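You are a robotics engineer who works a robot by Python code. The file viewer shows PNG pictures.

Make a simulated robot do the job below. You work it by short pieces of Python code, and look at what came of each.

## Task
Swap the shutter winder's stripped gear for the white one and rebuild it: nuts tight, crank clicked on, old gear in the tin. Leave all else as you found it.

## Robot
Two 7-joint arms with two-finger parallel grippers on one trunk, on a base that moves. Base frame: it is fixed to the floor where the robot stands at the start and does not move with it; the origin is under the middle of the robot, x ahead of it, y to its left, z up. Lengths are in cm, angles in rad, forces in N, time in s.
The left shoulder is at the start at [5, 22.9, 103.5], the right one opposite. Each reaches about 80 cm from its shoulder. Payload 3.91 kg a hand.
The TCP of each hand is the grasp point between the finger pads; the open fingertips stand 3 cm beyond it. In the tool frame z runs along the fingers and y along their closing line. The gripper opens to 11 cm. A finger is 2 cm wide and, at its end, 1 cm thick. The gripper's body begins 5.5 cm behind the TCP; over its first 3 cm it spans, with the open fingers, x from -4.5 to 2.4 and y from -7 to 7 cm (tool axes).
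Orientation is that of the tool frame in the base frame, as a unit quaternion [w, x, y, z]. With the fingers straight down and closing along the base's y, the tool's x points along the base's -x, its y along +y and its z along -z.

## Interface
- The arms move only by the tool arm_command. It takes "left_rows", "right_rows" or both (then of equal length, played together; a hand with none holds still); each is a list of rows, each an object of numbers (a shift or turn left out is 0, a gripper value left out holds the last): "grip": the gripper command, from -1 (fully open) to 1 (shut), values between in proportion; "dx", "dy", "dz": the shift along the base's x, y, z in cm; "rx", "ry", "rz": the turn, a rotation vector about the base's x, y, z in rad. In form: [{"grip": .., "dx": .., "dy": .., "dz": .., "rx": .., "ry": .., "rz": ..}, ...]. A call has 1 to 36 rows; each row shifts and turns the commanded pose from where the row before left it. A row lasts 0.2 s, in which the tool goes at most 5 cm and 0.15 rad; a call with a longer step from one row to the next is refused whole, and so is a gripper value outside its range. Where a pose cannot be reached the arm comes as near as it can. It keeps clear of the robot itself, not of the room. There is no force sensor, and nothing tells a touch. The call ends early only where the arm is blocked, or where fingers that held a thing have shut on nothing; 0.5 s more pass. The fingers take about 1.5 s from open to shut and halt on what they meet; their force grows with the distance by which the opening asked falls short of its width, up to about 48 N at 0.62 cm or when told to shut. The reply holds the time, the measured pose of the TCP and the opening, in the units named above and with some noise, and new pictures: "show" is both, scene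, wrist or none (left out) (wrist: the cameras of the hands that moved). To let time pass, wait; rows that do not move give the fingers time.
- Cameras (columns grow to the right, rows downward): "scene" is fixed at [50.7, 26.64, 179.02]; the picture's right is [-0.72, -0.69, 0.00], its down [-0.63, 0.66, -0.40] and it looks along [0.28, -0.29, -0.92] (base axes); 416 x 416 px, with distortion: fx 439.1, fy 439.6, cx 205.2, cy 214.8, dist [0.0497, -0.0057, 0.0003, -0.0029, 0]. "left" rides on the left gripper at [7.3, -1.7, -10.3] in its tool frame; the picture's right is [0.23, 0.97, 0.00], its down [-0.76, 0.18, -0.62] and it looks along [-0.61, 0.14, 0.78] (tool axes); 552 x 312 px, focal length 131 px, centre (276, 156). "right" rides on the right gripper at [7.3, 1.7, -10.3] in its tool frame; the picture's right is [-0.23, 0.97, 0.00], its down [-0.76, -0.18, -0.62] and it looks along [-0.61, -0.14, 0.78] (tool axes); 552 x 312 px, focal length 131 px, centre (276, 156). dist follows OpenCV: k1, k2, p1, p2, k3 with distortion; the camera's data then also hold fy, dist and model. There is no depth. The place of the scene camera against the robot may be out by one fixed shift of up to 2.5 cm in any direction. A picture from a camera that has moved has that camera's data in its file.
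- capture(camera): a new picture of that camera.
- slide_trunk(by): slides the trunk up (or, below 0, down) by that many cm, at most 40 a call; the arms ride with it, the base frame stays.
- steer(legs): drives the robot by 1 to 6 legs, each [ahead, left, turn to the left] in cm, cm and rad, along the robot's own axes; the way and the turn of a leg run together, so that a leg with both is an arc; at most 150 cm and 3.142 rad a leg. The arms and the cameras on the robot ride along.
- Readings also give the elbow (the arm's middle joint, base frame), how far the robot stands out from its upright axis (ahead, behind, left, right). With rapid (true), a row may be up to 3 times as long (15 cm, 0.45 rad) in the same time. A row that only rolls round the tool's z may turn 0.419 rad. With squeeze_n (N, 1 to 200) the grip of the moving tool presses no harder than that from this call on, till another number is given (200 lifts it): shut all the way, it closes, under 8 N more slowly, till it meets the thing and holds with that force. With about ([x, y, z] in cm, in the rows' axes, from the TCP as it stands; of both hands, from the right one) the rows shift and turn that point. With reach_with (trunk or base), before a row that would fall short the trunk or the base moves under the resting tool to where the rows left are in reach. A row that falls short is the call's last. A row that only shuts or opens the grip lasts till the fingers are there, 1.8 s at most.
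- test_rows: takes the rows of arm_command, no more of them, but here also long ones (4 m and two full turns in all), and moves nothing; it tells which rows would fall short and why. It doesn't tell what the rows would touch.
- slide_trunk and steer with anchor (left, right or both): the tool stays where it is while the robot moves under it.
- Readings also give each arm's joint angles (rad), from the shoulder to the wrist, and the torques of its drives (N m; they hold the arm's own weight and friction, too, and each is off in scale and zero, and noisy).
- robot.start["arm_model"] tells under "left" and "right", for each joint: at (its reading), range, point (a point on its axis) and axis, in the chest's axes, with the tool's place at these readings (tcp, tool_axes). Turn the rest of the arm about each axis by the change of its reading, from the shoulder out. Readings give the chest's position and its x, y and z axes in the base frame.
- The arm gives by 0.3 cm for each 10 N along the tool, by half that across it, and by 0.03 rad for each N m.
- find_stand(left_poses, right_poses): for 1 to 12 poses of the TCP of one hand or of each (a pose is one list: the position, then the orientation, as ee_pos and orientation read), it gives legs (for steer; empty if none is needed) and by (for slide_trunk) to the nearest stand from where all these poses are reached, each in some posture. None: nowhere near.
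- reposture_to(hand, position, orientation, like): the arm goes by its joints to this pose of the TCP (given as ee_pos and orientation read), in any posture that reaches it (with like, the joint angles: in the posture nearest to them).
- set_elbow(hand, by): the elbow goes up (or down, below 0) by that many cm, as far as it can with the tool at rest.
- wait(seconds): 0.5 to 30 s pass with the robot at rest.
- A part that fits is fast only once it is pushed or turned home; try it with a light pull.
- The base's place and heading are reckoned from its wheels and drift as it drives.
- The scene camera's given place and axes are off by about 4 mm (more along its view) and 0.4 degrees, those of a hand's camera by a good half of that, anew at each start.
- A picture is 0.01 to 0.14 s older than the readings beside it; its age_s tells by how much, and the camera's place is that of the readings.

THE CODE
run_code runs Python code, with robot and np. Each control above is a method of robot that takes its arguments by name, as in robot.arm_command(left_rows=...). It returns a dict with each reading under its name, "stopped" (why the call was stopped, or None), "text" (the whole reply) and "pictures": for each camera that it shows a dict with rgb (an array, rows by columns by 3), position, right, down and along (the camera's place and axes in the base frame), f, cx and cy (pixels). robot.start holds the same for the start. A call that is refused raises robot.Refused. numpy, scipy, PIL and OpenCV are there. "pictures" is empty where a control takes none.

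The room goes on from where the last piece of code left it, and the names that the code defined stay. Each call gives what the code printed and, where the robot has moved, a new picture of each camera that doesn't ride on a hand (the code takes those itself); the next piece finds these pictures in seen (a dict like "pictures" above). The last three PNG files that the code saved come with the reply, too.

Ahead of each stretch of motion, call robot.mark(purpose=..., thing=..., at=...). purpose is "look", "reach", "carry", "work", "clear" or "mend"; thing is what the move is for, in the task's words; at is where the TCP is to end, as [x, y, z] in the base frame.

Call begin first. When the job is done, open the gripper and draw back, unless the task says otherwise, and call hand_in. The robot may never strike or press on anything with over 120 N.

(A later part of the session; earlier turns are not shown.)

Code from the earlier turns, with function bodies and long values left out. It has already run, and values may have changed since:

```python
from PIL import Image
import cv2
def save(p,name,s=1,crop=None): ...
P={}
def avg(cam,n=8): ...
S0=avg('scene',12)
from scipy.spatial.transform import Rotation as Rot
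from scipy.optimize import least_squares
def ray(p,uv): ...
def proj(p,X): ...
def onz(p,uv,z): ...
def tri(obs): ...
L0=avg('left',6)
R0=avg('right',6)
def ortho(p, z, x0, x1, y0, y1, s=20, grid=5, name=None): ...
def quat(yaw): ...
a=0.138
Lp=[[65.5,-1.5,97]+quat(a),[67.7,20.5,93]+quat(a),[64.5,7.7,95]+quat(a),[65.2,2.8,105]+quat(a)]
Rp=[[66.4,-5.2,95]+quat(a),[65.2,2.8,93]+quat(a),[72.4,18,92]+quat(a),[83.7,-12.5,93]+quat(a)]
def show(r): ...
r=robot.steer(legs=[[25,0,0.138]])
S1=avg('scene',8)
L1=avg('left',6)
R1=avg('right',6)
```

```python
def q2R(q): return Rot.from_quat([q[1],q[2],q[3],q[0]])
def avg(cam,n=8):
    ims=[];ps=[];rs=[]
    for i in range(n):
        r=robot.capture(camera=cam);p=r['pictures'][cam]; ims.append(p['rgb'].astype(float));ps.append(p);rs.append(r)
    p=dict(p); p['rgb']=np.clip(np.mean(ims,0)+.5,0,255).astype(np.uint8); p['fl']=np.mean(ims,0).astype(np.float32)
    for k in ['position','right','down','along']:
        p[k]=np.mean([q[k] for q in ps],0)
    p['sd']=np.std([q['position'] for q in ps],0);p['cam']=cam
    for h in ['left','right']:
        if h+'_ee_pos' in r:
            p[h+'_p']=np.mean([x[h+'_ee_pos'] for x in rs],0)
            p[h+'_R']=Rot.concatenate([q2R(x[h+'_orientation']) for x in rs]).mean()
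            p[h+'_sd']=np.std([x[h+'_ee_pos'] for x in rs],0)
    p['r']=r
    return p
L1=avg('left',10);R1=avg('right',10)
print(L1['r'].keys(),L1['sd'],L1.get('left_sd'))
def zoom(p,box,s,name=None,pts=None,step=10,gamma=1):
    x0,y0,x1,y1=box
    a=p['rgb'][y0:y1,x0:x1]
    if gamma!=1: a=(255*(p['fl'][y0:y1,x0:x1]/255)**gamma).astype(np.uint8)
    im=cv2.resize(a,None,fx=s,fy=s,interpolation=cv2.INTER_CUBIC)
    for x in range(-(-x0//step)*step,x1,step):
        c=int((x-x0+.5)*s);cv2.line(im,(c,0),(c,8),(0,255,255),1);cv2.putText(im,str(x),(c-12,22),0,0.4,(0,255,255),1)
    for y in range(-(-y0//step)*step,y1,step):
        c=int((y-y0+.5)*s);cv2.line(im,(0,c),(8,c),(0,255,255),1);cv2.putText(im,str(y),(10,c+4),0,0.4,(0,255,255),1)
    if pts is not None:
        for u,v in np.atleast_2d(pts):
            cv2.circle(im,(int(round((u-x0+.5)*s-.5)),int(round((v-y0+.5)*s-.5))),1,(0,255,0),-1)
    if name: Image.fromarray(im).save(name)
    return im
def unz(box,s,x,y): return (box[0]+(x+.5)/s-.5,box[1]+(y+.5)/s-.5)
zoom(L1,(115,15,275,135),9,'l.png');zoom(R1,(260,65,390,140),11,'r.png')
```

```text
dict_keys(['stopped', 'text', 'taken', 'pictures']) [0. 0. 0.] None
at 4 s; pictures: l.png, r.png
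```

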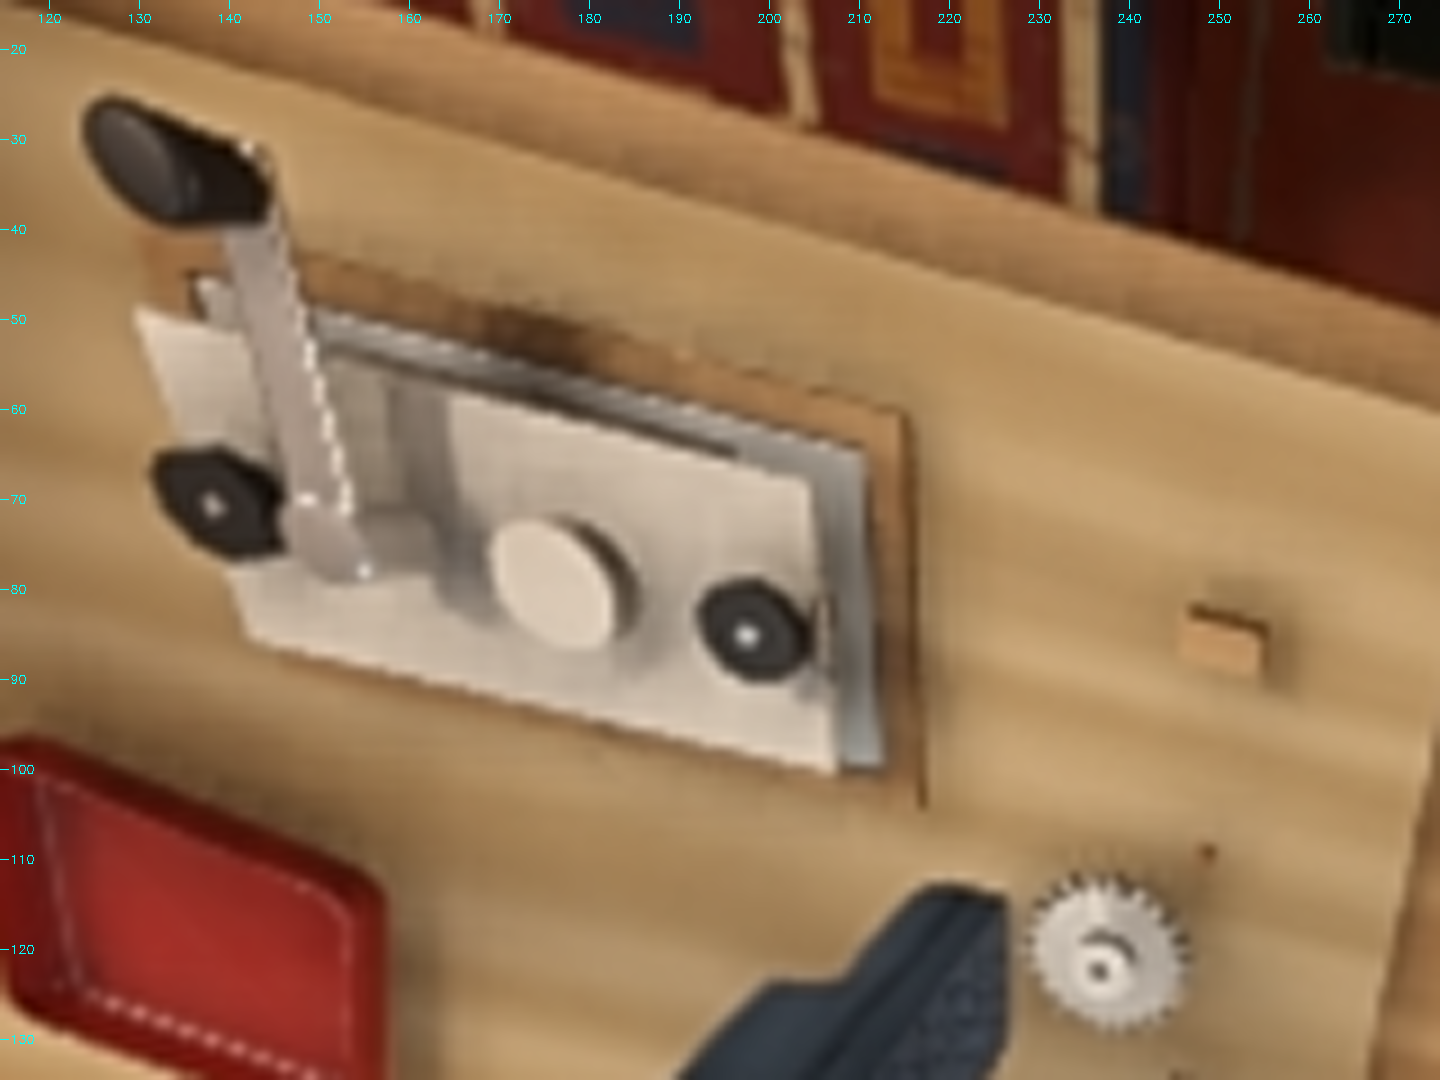

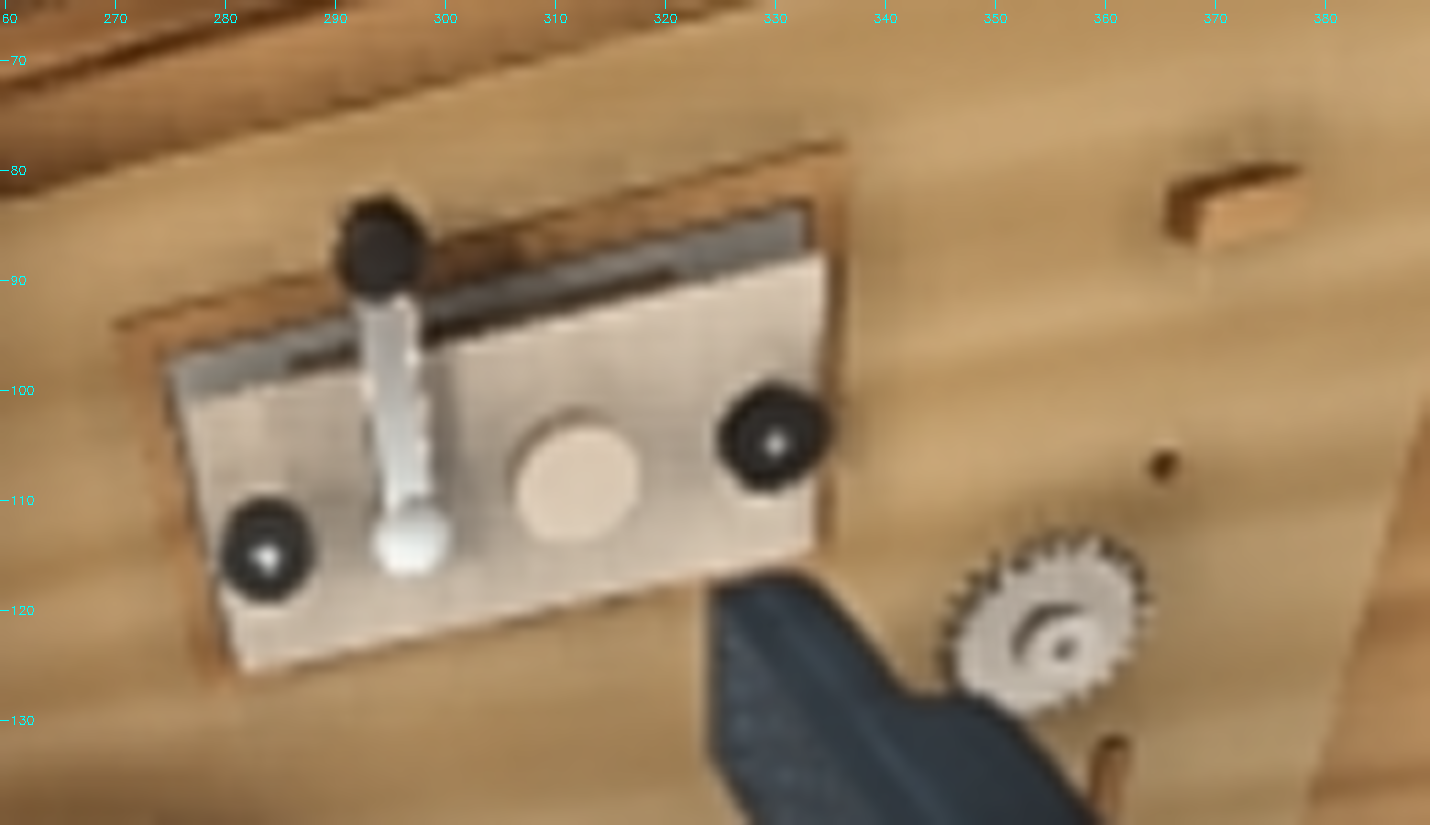

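```python
V={'S0':S0,'L1':L1,'R1':R1}
OBS=[]
def add(view,box,s,d,sd=0.35):
    for k,xy in d.items(): OBS.append((view,k,np.array(unz(box,s,*xy[:2])),xy[2] if len(xy)>2 else sd))
add('S0',(185,200),9,dict(studL=(358,676),studR=(679,230),knob=(485,503),hub=(608,335),ck=(886,484,.6),cNL=(464,838),cNR=(838,296),cFR=(571,124),cFL=(186,648),bNL=(466,893),bFL=(158,680)))
add('S0',(90,220),8,dict(gear=(568,555),block=(855,922),peg=(633,760)))
add('L1',(115,15),9,dict(studL=(747,634),studR=(213,505),knob=(553,584),hub=(325,540,.6),ck=(130,160,.8),cNL=(808,481),cNR=(134,309),cFR=(250,638),cFL=(836,774),gear=(1100,970),block=(1220,645),peg=(1203,860,1),bNL=(863,453),bFL=(884,767),bNR=(196,277)))
add('R1',(260,65),11,dict(studL=(775,443),studR=(267,557),knob=(578,483),hub=(411,540),ck=(380,248,.6),cNL=(826,251),cNR=(186,402),cFR=(243,672),cFL=(814,549),gear=(1064,648),block=(1250,210),peg=(1172,472,1),bNL=(806,204),bNR=(167,362)))
add('S0',(0,0),3,dict(B1=(612,1163,.6),B2=(1070,483,.6),B3=(714,281,.6),B4=(222,860,.6)))
add('L1',(0,0),2.5,dict(B1=(704,157,.6),B4=(656,401,.6),B3=(207,318,1)))
add('R1',(0,0),2.5,dict(B1=(1014,114,.6),B2=(467,257,.6)))
CAL={'scene':np.zeros(6),'left':np.zeros(6),'right':np.zeros(6)}
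def cal(p,c=None,e=None):
    c=CAL[p['cam']] if c is None else c
    if e is not None: c=c+e
    A=np.stack([p['right'],p['down'],p['along']],1)
    U,_,Vt=np.linalg.svd(A);A=U@Vt
    q=dict(p);q['position']=p['position']+A@c[:3]
    B=A@Rot.from_rotvec(c[3:]).as_matrix()
    q['right'],q['down'],q['along']=B.T
    if p['cam']!='scene': q['cx']=p['cx']-.5;q['cy']=p['cy']-.5
    return q
S0['cam']='scene';S1['cam']='scene'
PT={};VE={}
def bundle(extra=None,verbose=True):
    names=sorted({o[1] for o in OBS if sum(x[1]==o[1] for x in OBS)>1})
    views=sorted({o[0] for o in OBS if V[o[0]]['cam']!='scene'})
    cams=['scene','left','right']
    x0=np.concatenate([CAL[c] for c in cams]+[np.zeros(6*len(views))]+[PT[n] if n in PT else tri([(V[o[0]],o[2]) for o in OBS if o[1]==n])[0] for n in names])
    def unpack(x):
        C={c:x[6*i:6*i+6] for i,c in enumerate(cams)}
        E={v:x[18+6*i:24+6*i] for i,v in enumerate(views)}
        k=18+6*len(views)
        return C,E,{n:x[k+3*i:k+3*i+3] for i,n in enumerate(names)}
    def f(x):
        C,E,X=unpack(x)
        Q={v:cal(V[v],C[V[v]['cam']],E.get(v)) for v in {o[0] for o in OBS}}
        res=[(proj(Q[v],X[n])-uv)/sd for v,n,uv,sd in OBS if n in X]
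        res.append(C['scene']/np.array([1.5]*3+[.007]*3))
        for c in cams[1:]: res.append(C[c]/np.array([.2]*3+[.004]*3))
        for v in views: res.append(E[v]/np.array([.04]*3+[.001]*3))
        if extra: res.append(np.array(extra(C,X)))
        return np.concatenate(res)
    s=least_squares(f,x0,loss='soft_l1',f_scale=2)
    C,E,X=unpack(s.x);CAL.update(C);PT.update(X);VE.update(E)
    cov=np.linalg.inv(s.jac.T@s.jac);sC,_,sX=unpack(np.sqrt(np.diag(cov)))
    if verbose:
        print('cost',s.cost,len(s.fun)-len(x0))
        for c in cams: print(c,C[c],sC[c])
        for n in names: print(n,X[n],sX[n])
        i=0
        for v,n,uv,sd in OBS:
            if n in X:
                if np.abs(s.fun[i:i+2]).max()>2: print('  big',v,n,s.fun[i:i+2]*sd)
                i+=2
def ex(C,X):
    return [(X[a][2]-X[b][2])/.02 for a,b in [('B1','B2'),('B1','B3'),('B1','B4'),('cNL','cNR'),('cNL','cFR'),('cNL','cFL'),('studL','studR'),('bNL','bFL'),('bNL','bNR')]]
bundle(ex)
```

```text
cost 14.92282132909651 56
scene [-0.709  0.803 -1.32  -0.003 -0.     0.007] [0.53  0.536 0.624 0.006 0.005 0.004]
left [-0.091 -0.008  0.149 -0.001  0.001  0.   ] [0.199 0.171 0.182 0.003 0.003 0.003]
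right [ 0.021 -0.019 -0.152  0.002  0.001 -0.002] [0.197 0.17  0.18  0.004 0.004 0.003]
B1 [52.904 26.008 89.107] [0.214 0.28  0.619]
B2 [ 61.003 -34.841  89.107] [0.287 0.648 0.619]
B3 [ 94.372 -30.543  89.108] [0.643 0.631 0.619]
B4 [86.215 30.543 89.107] [0.528 0.348 0.619]
bFL [68.174 10.534 89.939] [0.29  0.196 0.542]
bNL [59.596  9.328 89.939] [0.222 0.189 0.542]
bNR [61.861 -7.232 89.939] [0.246 0.283 0.542]
block [60.534 20.112 90.79 ] [0.231 0.224 0.562]
cFL [67.704 10.08  92.626] [0.279 0.19  0.5  ]
cFR [69.855 -5.772 92.626] [0.301 0.264 0.5  ]
cNL [60.163  8.993 92.626] [0.221 0.185 0.5  ]
cNR [62.343 -6.74  92.625] [0.241 0.269 0.5  ]
ck [58.139 -2.242 97.352] [0.215 0.24  0.475]
gear [72.105 18.659 91.115] [0.33  0.221 0.564]
hub [65.21  -1.307 95.43 ] [0.258 0.226 0.485]
knob [64.794  3.161 93.883] [0.253 0.204 0.494]
peg [67.495 21.053 89.71 ] [0.303 0.24  0.713]
studL [64.199  8.094 93.894] [0.247 0.187 0.487]
studR [65.961 -4.956 93.894] [0.265 0.255 0.487]
  big L1 B4 [-1.661 -0.121]
at 4 s; pictures: none, as the robot has not moved
```

```python
YAW0=0.135
RD=Rot.from_quat([0,1,0,0])
CMD={'left':np.array([58.0,26.64,120.03,0.134,11.]),'right':np.array([58.8,-6.9,121.0,0.134,11.])}
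LAST={'r':r};LOG=[]
def yaw_tilt(q,near):
    Rr=q2R(q)*RD.inv();M=Rr.as_matrix();y=np.arctan2(M[1,0]-M[0,1],M[0,0]+M[1,1])
    y+=2*np.pi*np.round((near-y)/(2*np.pi))
    return y,(Rr*Rot.from_euler('z',-y)).as_rotvec()[:2]
def rep(r,hands=('left','right')):
    print('t',r['t'],'stopped',r['stopped'],'chest',r['chest position'])
    for h in hands:
        y,t=yaw_tilt(r[h+'_orientation'],CMD[h][3])
        print(' ',h,'cmd',CMD[h],'err',np.array(r[h+'_ee_pos'])-CMD[h][:3],'yawerr %.3f'%(y-CMD[h][3]),'tilt',t,'gap',r[h+'_finger_gap'],'\n     q',r[h+'_joint angles'],'tq',r[h+'_joint torques'])
def curve(h,wps,rnd):
    pts=[CMD[h].copy()]
    for w in wps: pts.append(np.array([pts[-1][i] if (i>=len(w) or w[i] is None) else w[i] for i in range(5)],float))
    out=[pts[0]]
    for i in range(1,len(pts)-1):
        a,b,c=pts[i-1:i+2];la=np.linalg.norm((b-a)[:3]);lc=np.linalg.norm((c-b)[:3])
        if rnd<=0 or la<1e-6 or lc<1e-6: out.append(b);continue
        A=b+(a-b)*min(.5,rnd/la);C=b+(c-b)*min(.5,rnd/lc)
        for t in np.linspace(0,1,9): out.append((1-t)**2*A+2*t*(1-t)*b+t*t*C)
    out.append(pts[-1]);return np.array(out)
def plan(left=None,right=None,v=4.5,w=0.38,rnd=3,n=None):
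    cs={h:curve(h,x,rnd) for h,x in (('left',left),('right',right)) if x is not None};ss={}
    for h,c in cs.items():
        d=np.diff(c,axis=0);ss[h]=np.r_[0,np.cumsum(np.maximum(np.maximum(np.linalg.norm(d[:,:3],axis=1)/v,np.abs(d[:,3])/w),1e-6))]
    T=max(s[-1] for s in ss.values())
    N=max(1,int(np.ceil(T)))
    if N>=2: N+=1
    if n: N=max(N,n)
    wt=np.ones(N)
    if N>=3: wt[0]=wt[-1]=.5
    u=np.r_[0,np.cumsum(wt)]/wt.sum()
    return {h:np.stack([np.interp(u*ss[h][-1],ss[h],c[:,i]) for i in range(5)],1) for h,c in cs.items()}
def torows(tr):
    return [dict(dx=float(b[0]-a[0]),dy=float(b[1]-a[1]),dz=float(b[2]-a[2]),rz=float(b[3]-a[3]),grip=float(np.clip(1-2*b[4]/11,-1,1))) for a,b in zip(tr[:-1],tr[1:])]
def run(trs,quiet=False,**kw):
    N=len(next(iter(trs.values())))-1
    for i in range(0,N,36):
        r=robot.arm_command(**{h+'_rows':torows(t[i:i+37]) for h,t in trs.items()},**kw)
        for h,t in trs.items(): CMD[h]=t[i:i+37][-1].copy()
        LAST['r']=r;LOG.append(({h:c.copy() for h,c in CMD.items()},r))
        if r['stopped']: print('STOPPED',r['text']);break
    if not quiet: rep(r,list(trs))
    return r
def go(left=None,right=None,v=4.5,w=0.38,rnd=3,n=None,**kw): return run(plan(left,right,v,w,rnd,n),**kw)
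def test(left=None,right=None,**kw):
    t=plan(left,right,**kw);print(len(next(iter(t.values())))-1,'rows',robot.test_rows(**{h+'_rows':torows(x) for h,x in t.items()})['text'])
Lw=[(62,14,113,YAW0,7),(65.2,-1.3,103,YAW0,4.5)]
Rw=[(58,-20,118,-1.0,8),(58,-27,107,-2.9,5)]
test(Lw,Rw)
```

```text
9 rows every row is in reach
at 4 s; pictures: scene
```

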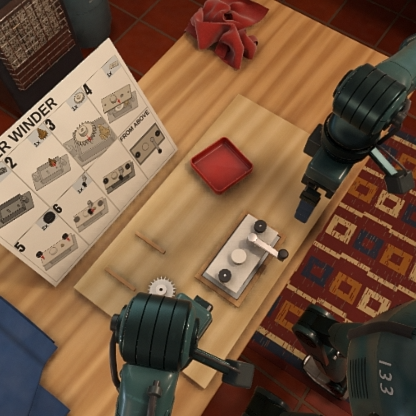

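```python
robot.mark(purpose='reach',thing='crank',at=[65.2,-1.3,103])
try:
    r=go(Lw,Rw,v=4)
except robot.Refused as e:
    print('refused',e)
    r=go(Lw,Rw,v=4,w=0.148)
L2=avg('left');R2=avg('right');V['L2']=L2;V['R2']=R2
save(L2,'l.png',2.5);save(R2,'r.png',2.5)
```

```text
refused row 1 steps farther than a row can; nothing moved
t 8.7 stopped None chest [24.48, 1.57, 113.46]
  left cmd [ 65.2    -1.3   103.      0.135   4.5  ] err [-0.07 -0.25  0.02] yawerr 0.001 tilt [ 0.004 -0.002] gap 4.54 
     q [1.951, -0.005, -1.728, 1.484, 1.963, -1.459, 1.438] tq [11.39, 2.56, 5.8, -2.34, -0.01, 0.13, 0.04]
  right cmd [ 58.  -27.  107.   -2.9   5. ] err [ 0.06  0.25 -0.06] yawerr 0.001 tilt [0.004 0.002] gap 5.0 
     q [2.32, 1.449, -1.861, 2.281, -1.197, 1.852, 0.766] tq [4.94, -5.28, 5.18, -1.58, -0.03, -0.05, 0.0]
at 9 s; pictures: scene, l.png, r.png
```

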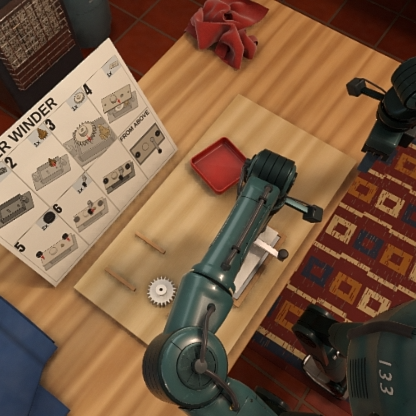

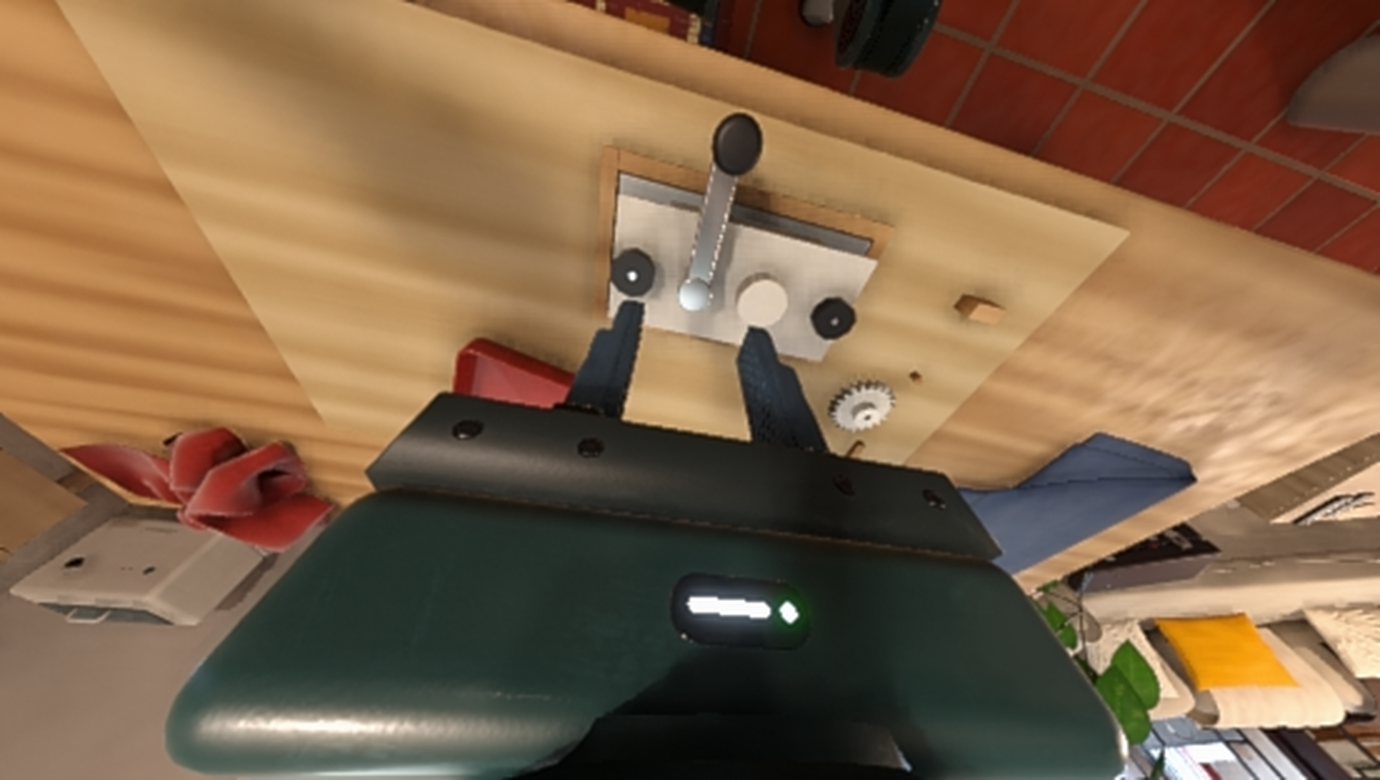

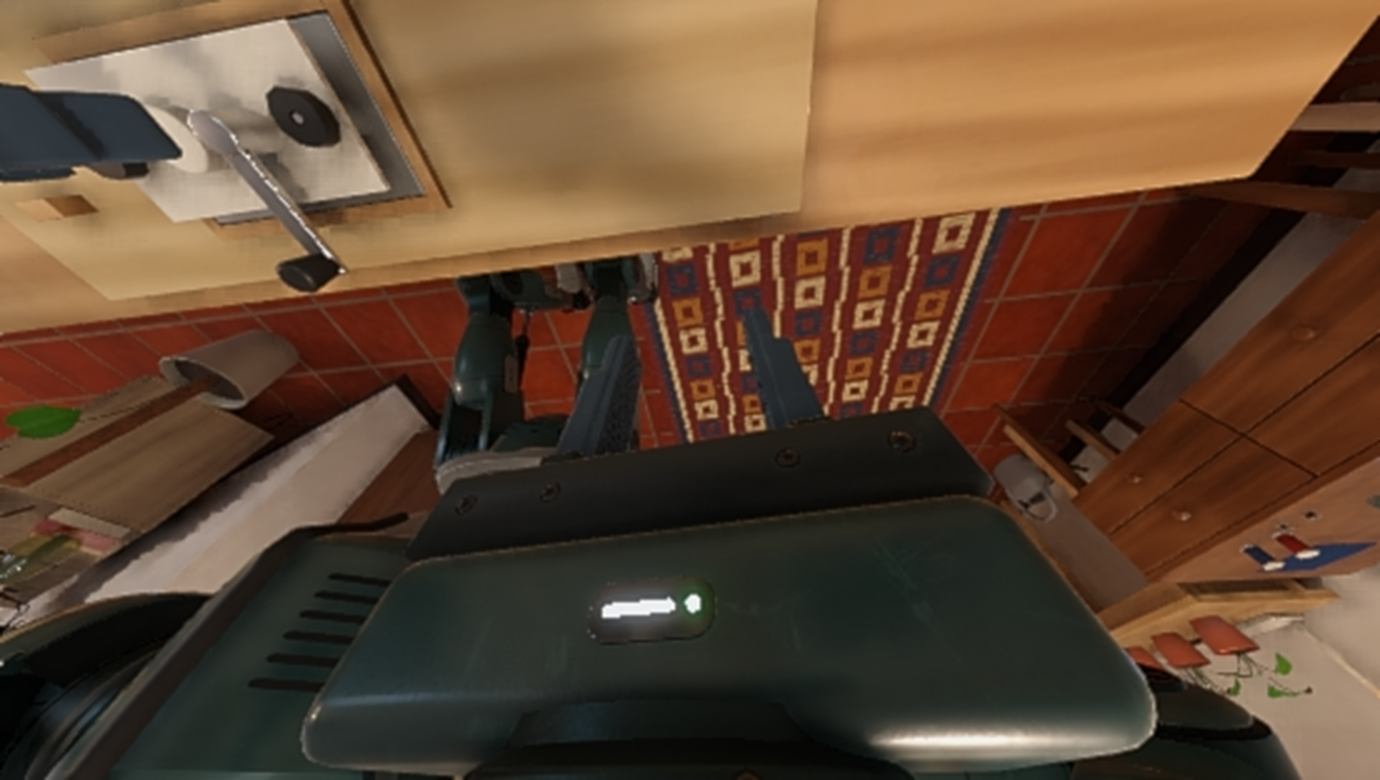

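```python
def go(left=None,right=None,v=4.5,w=0.148,rnd=3,n=None,**kw): return run(plan(left,right,v,w,rnd,n),**kw)
print(L2['position'],R2['position'],L2['sd'],R2['sd'],L2['r']['text'])
zoom(L2,(230,38,410,178),8,'l.png');zoom(R2,(0,0,190,125),8,'r.png')
```

```text
[ 58.06  -4.2  113.34] [ 65.48 -26.68 117.21] [0. 0. 0.] [0. 0. 0.] taken
at 9 s; pictures: l.png, r.png
```

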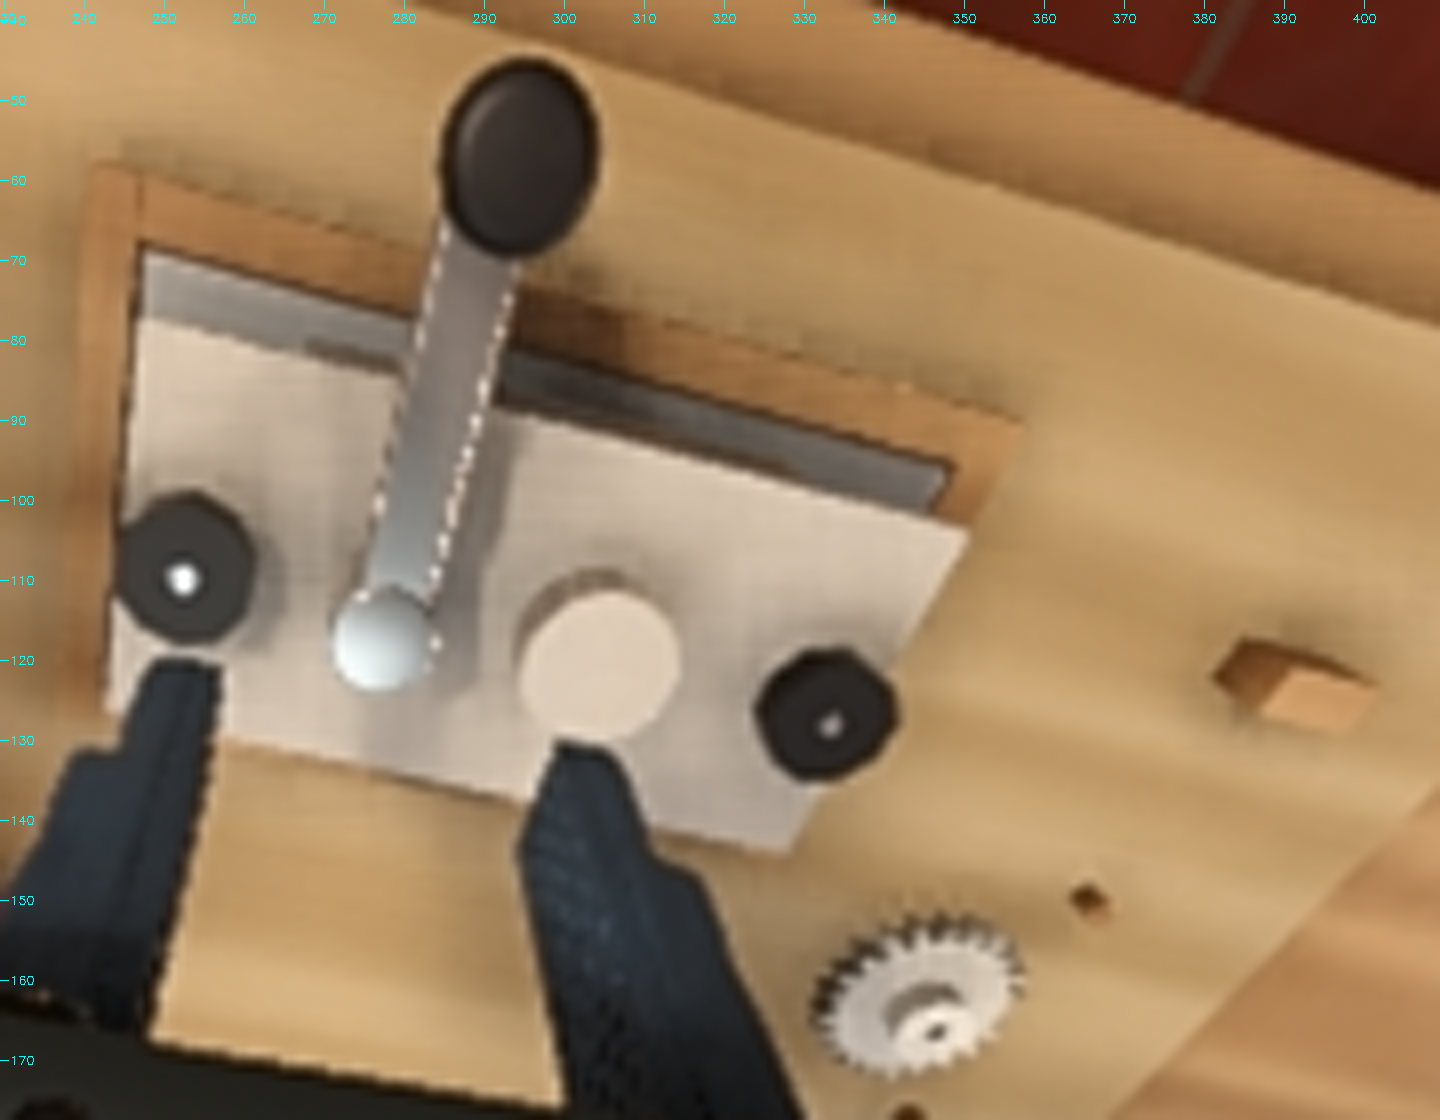

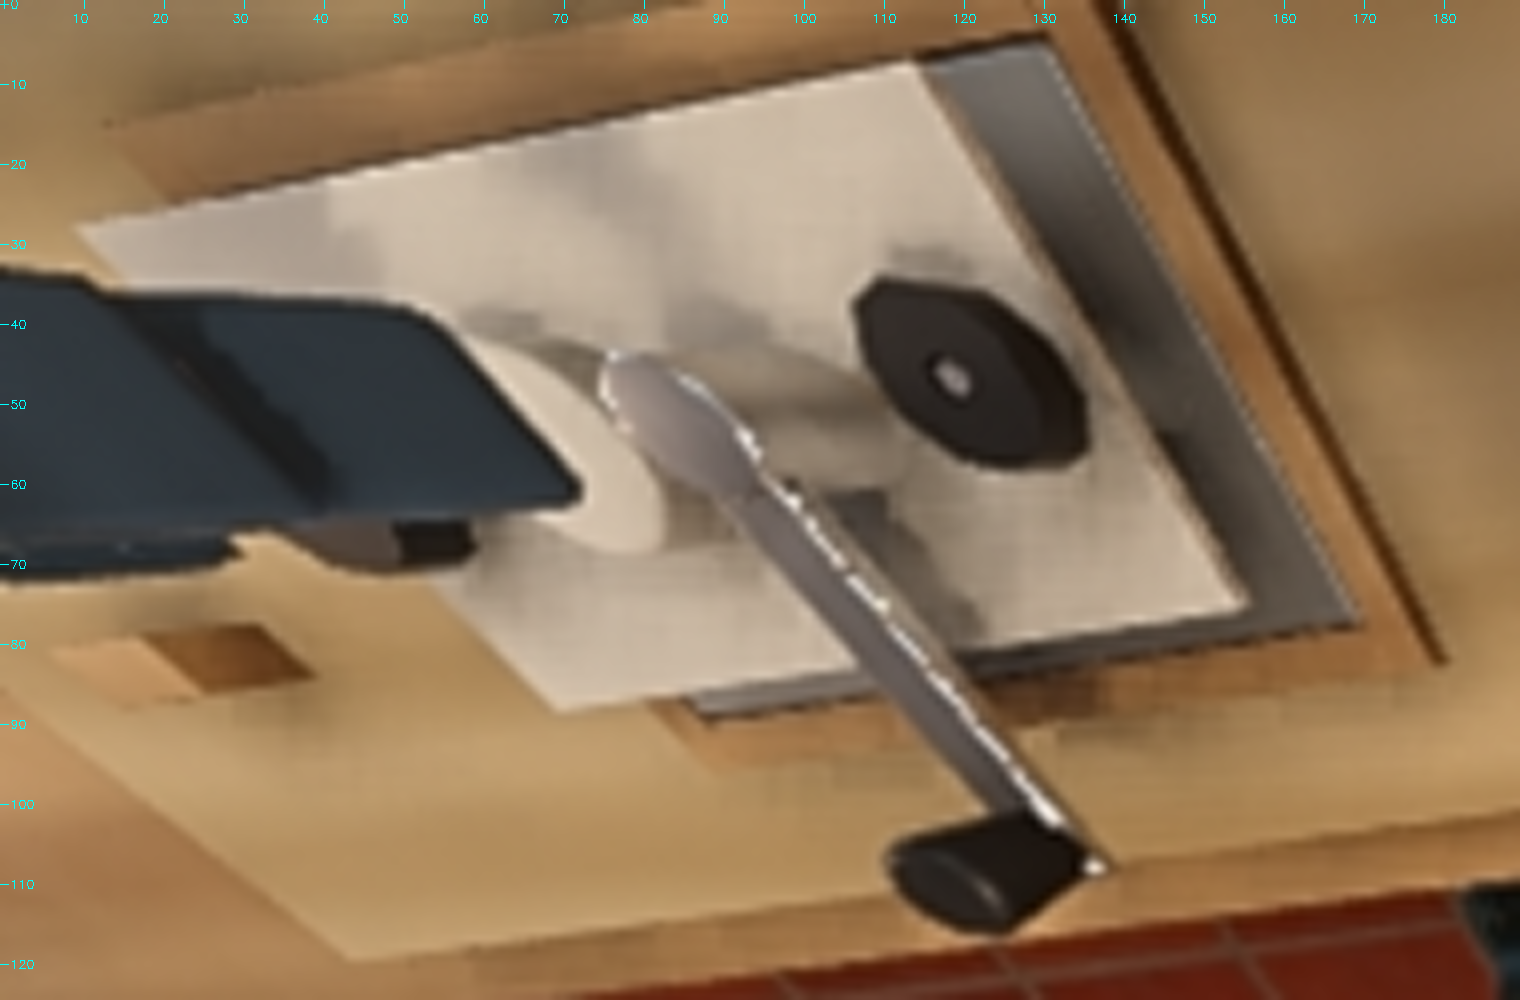

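```python
add('L2',(230,38),8,dict(studL=(831,725),studR=(183,579),knob=(600,665),hub=(382,641),ck=(520,155,.6),cNL=(970,531),cNR=(139,318),cFR=(107,712),cFL=(787,853),gear=(937,1031),block=(1320,699),peg=(1098,909,.6),bNL=(949,468),bNR=(146,251)))
add('R2',(0,0),8,dict(studR=(953,376),hub=(677,425,.8),ck=(944,892,.8),cNL=(558,713),cNR=(1240,604),cFR=(908,62),cFL=(73,228),block=(122,672,.6),bNL=(703,714,.6),bNR=(1356,621),bFR=(1039,43),B1=(350,963)),sd=.45)
add('R2',(0,0),2.5,dict(B2=(800,210,.6)))
add('L2',(0,0),2.5,dict(B1=(1130,233,.6),B3=(326,426,1)))
bundle(ex)
def Vc(n): return cal(V[n],None,VE.get(n))
ortho(Vc('L2'),93.6,55,72,-9,12,60,1,'l.png')
d=PT['studL']-PT['studR'];print(np.arctan2(-d[0],d[1]),np.linalg.norm(d));d=PT['hub']-PT['ck'];print(np.arctan2(d[1],d[0]))
```

```text
cost 22.285943563189683 112
scene [-0.833  0.854 -1.282 -0.003  0.002  0.007] [0.485 0.479 0.309 0.005 0.005 0.003]
left [-0.144  0.021  0.175  0.001  0.001  0.003] [0.094 0.12  0.139 0.003 0.002 0.002]
right [-0.067 -0.054 -0.185  0.004  0.001 -0.001] [0.077 0.129 0.144 0.003 0.002 0.002]
B1 [52.766 25.982 89.019] [0.121 0.158 0.204]
B2 [ 60.864 -35.034  89.019] [0.098 0.128 0.205]
B3 [ 94.21  -30.668  89.019] [0.251 0.221 0.205]
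B4 [86.108 30.475 89.019] [0.223 0.209 0.205]
bFL [68.075 10.477 89.842] [0.109 0.114 0.192]
bNL [59.484  9.285 89.842] [0.085 0.103 0.191]
bNR [61.708 -7.304 89.841] [0.067 0.073 0.191]
block [60.441 20.07  90.916] [0.102 0.127 0.19 ]
cFL [67.62   9.995 92.465] [0.089 0.108 0.18 ]
cFR [69.75  -5.834 92.474] [0.073 0.078 0.181]
cNL [60.093  8.928 92.468] [0.082 0.101 0.18 ]
cNR [62.282 -6.863 92.465] [0.066 0.072 0.181]
ck [58.038 -2.321 97.243] [0.071 0.085 0.197]
gear [71.974 18.613 91.114] [0.116 0.129 0.207]
hub [65.102 -1.353 95.367] [0.077 0.084 0.192]
knob [64.678  3.094 93.748] [0.081 0.091 0.199]
peg [67.358 21.015 89.821] [0.124 0.142 0.243]
studL [64.089  8.051 93.858] [0.084 0.101 0.182]
studR [65.843 -4.984 93.859] [0.069 0.076 0.182]
  big L1 B4 [-1.605 -0.146]
0.1338087107062324 13.15240174682992
0.1362392201954261
at 9 s; pictures: l.png
```

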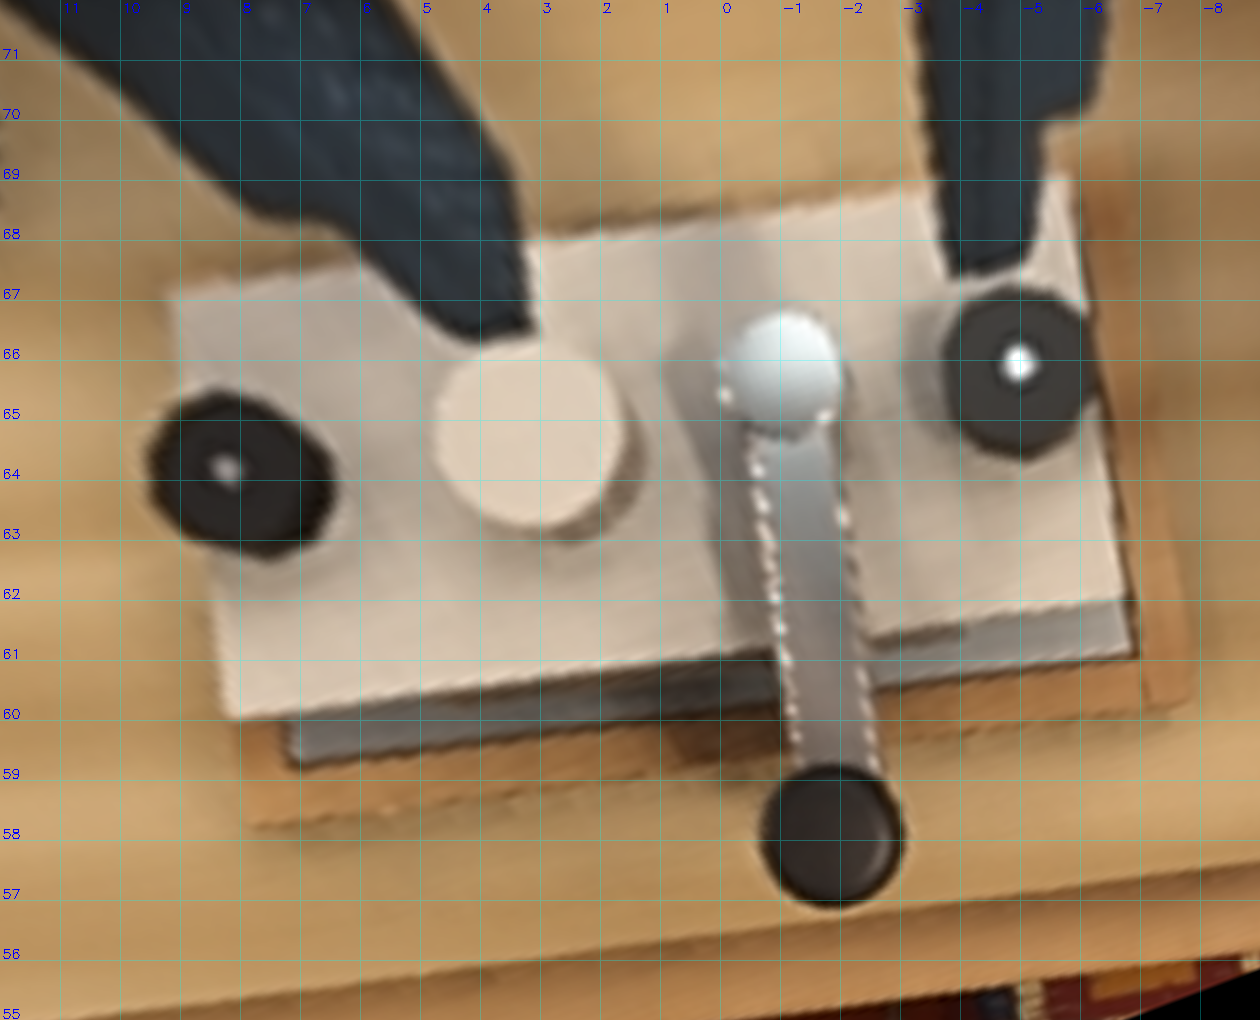

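```python
def frame(r,h): return np.array(r[h+'_ee_pos']),q2R(r[h+'_orientation']).as_matrix()
def camA(p):
    A=np.stack([p['right'],p['down'],p['along']],1);U,_,Vt=np.linalg.svd(A);return U@Vt
MNT={}
for h,prs in (('left',[(robot.start,P['left']),(r,L2)]),('right',[(robot.start,P['right']),(r,R2)])):
    ts=[];Rs=[]
    for rr,p in prs:
        t,M=frame(rr,h);ts.append(M.T@(p['position']-t));Rs.append(Rot.from_matrix(M.T@camA(p)));print(h,ts[-1],Rs[-1].as_rotvec())
    MNT[h]=(np.mean(ts,0),Rot.concatenate(Rs).mean().as_matrix())
def tool(p):
    t,Rm=MNT[p['cam']];M=camA(p)@Rm.T;return p['position']-M@t,M
t,M=tool(L2);print(t)
def onplane(p,uv,p0,n):
    o,d=ray(p,uv);return o+d*((p0-o)@n)/(d@n)
for th in (.7,1.0):
    for xy in [(425,308),(590,503)]:
        X=onplane(Vc('R2'),unz((0,0),8,*xy),t-M[:,1]*(2.26+th),M[:,1]);print(th,M.T@(X-t))
for xy in [(222,660),(155,658),(555,738),(612,748),(518,850)]:
    print(M.T@(onplane(Vc('L2'),unz((230,38),8,*xy),t+M[:,2]*3,M[:,2])-t))
```

```text
left [  7.333  -1.726 -10.257] [-0.569 -0.45   1.289]
left [  7.341  -1.627 -10.343] [-0.566 -0.452  1.287]
right [  7.299   1.689 -10.398] [-0.48  -0.599  1.725]
right [  7.204   1.671 -10.288] [-0.48  -0.602  1.726]
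[ 65.123  -1.517 103.062]
0.7 [-0.836 -2.96   3.261]
0.7 [ 1.164 -2.96   3.184]
1.0 [-0.785 -3.26   3.021]
1.0 [ 1.187 -3.26   2.944]
[ 1.186 -2.352  3.   ]
[ 1.015 -3.216  3.   ]
[1.091 2.309 3.   ]
[1.123 3.137 3.   ]
[-0.793  2.388  3.   ]
at 9 s; pictures: none, as the robot has not moved
```

```python
robot.mark(purpose='reach',thing='crank',at=[65.25,-1.33,97.0])
r=go([(65.27,-1.2,97.0,YAW0,3.6)],v=3)
L3=avg('left');R3=avg('right');V['L3']=L3;V['R3']=R3
print(tool(L3)[0],tool(R3)[0])
zoom(L3,(210,30,400,190),7,'l.png');zoom(R3,(0,0,190,125),8,'r.png')
```

```text
t 10.0 stopped None chest [24.46, 1.57, 113.44]
  left cmd [65.27  -1.2   97.     0.135  3.6  ] err [-0.06 -0.05  0.14] yawerr 0.001 tilt [ 0.002 -0.004] gap 3.75 
     q [1.869, -0.01, -1.815, 1.524, 1.887, -1.351, 1.463] tq [10.97, 1.98, 5.55, -2.1, -0.02, 0.02, 0.06]
[65.371 -1.346 97.005] [ 57.911 -26.774 106.935]
at 10 s; pictures: scene, l.png, r.png
```

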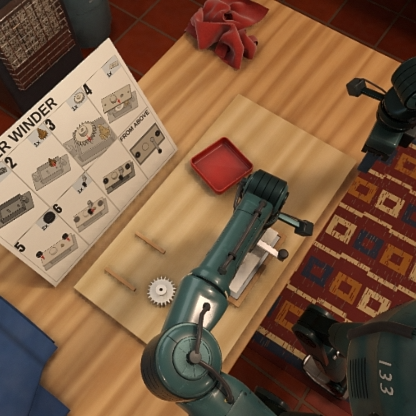

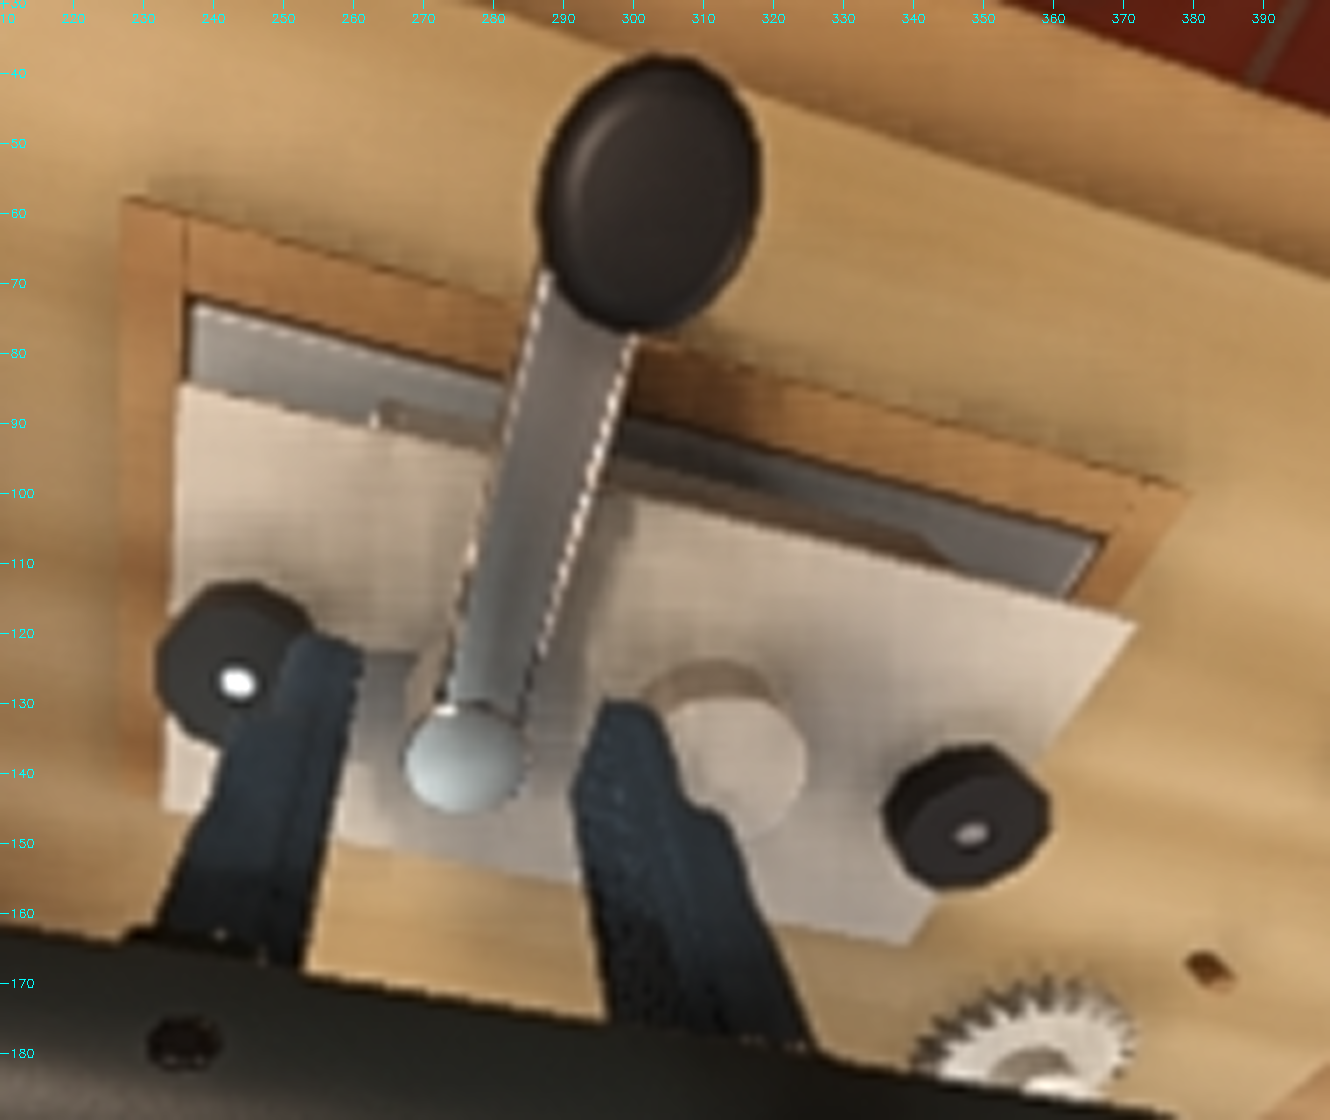

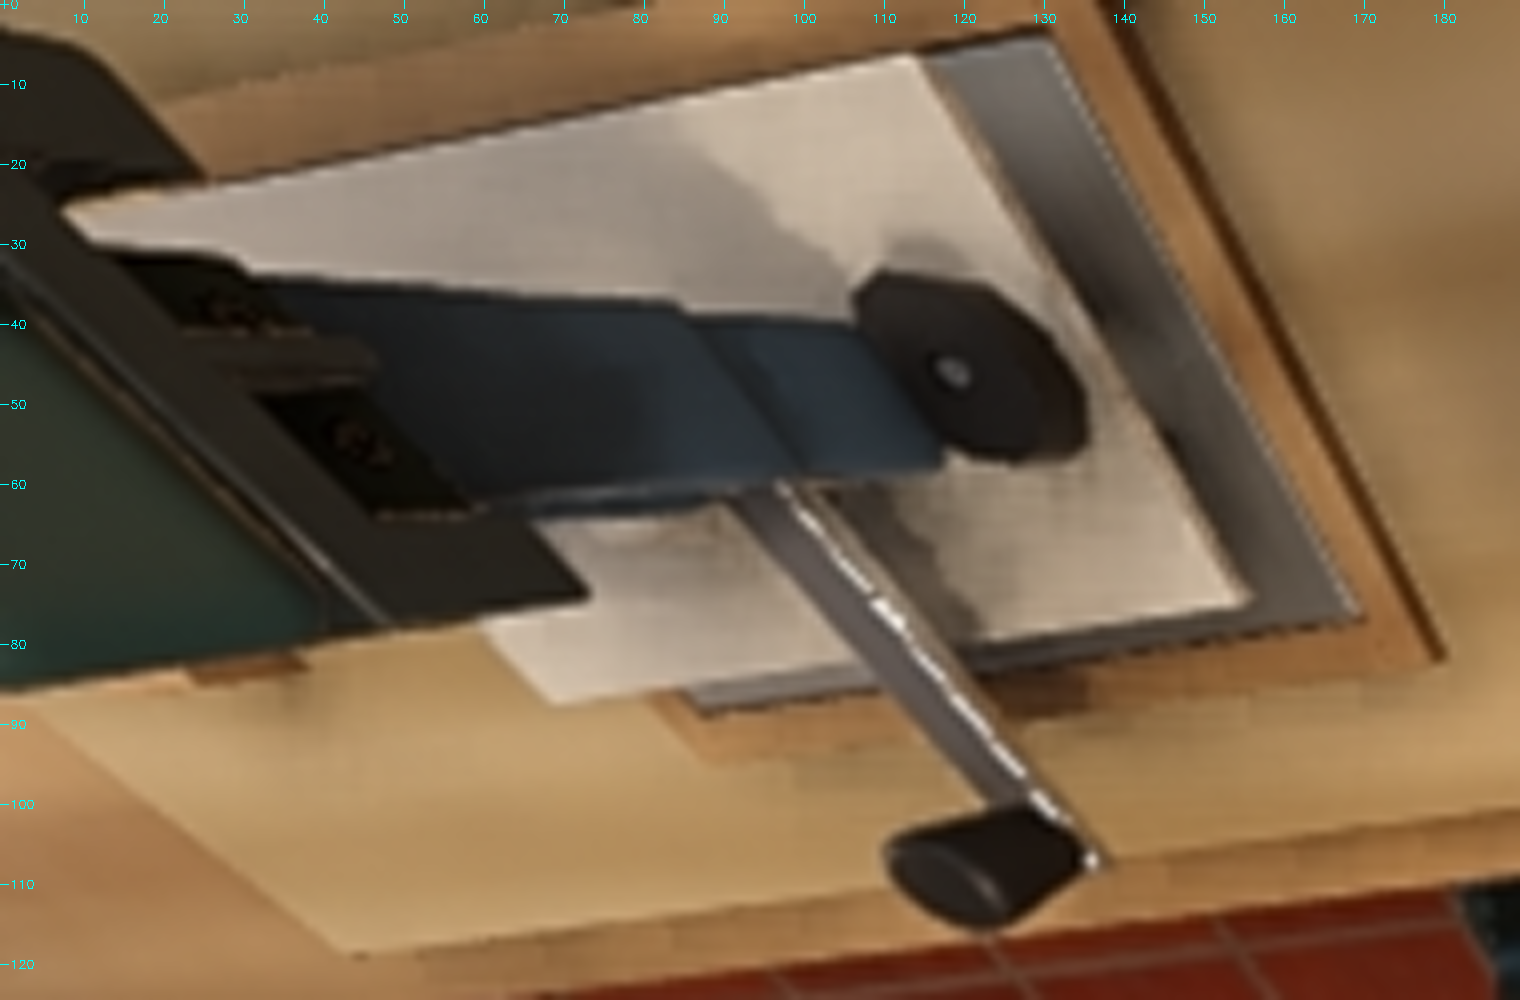

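```python
def grip(h,gap,**kw):
    t=np.array([CMD[h],CMD[h]]);t[1,4]=gap
    return run({h:t},**kw)
MNT['left']=(np.array([7.3,-1.7,-10.3]),MNT['left'][1]);MNT['right']=(np.array([7.3,1.7,-10.3]),MNT['right'][1])
r=grip('left',0)
L4=avg('left');V['L4']=L4;print(tool(L4)[0])
robot.mark(purpose='work',thing='crank',at=[65.27,-1.2,98.2])
r=go([(None,None,98.2)],v=0.4)
L5=avg('left');R5=avg('right');V['L5']=L5;V['R5']=R5;print(tool(L5)[0])
zoom(L5,(210,30,400,190),7,'l.png');zoom(R5,(0,0,190,125),8,'r.png')
```

```text
t 10.7 stopped None chest [24.48, 1.56, 113.43]
  left cmd [65.27  -1.2   97.     0.135  0.   ] err [ 0.05 -0.01 -0.01] yawerr 0.001 tilt [ 0.002 -0.004] gap 1.93 
     q [1.869, -0.01, -1.817, 1.524, 1.885, -1.347, 1.464] tq [11.71, 2.3, 5.48, -1.9, 0.09, -0.12, 0.04]
[65.131 -1.235 97.009]
t 12.0 stopped None chest [24.48, 1.57, 113.43]
  left cmd [65.27  -1.2   98.2    0.135  0.   ] err [0.   0.01 0.  ] yawerr 0.001 tilt [ 0.002 -0.004] gap 1.84 
     q [1.883, -0.005, -1.798, 1.518, 1.899, -1.372, 1.457] tq [12.62, 2.41, 6.65, -2.75, 0.02, -0.01, 0.05]
[65.286 -1.292 98.186]
at 12 s; pictures: scene, l.png, r.png
```

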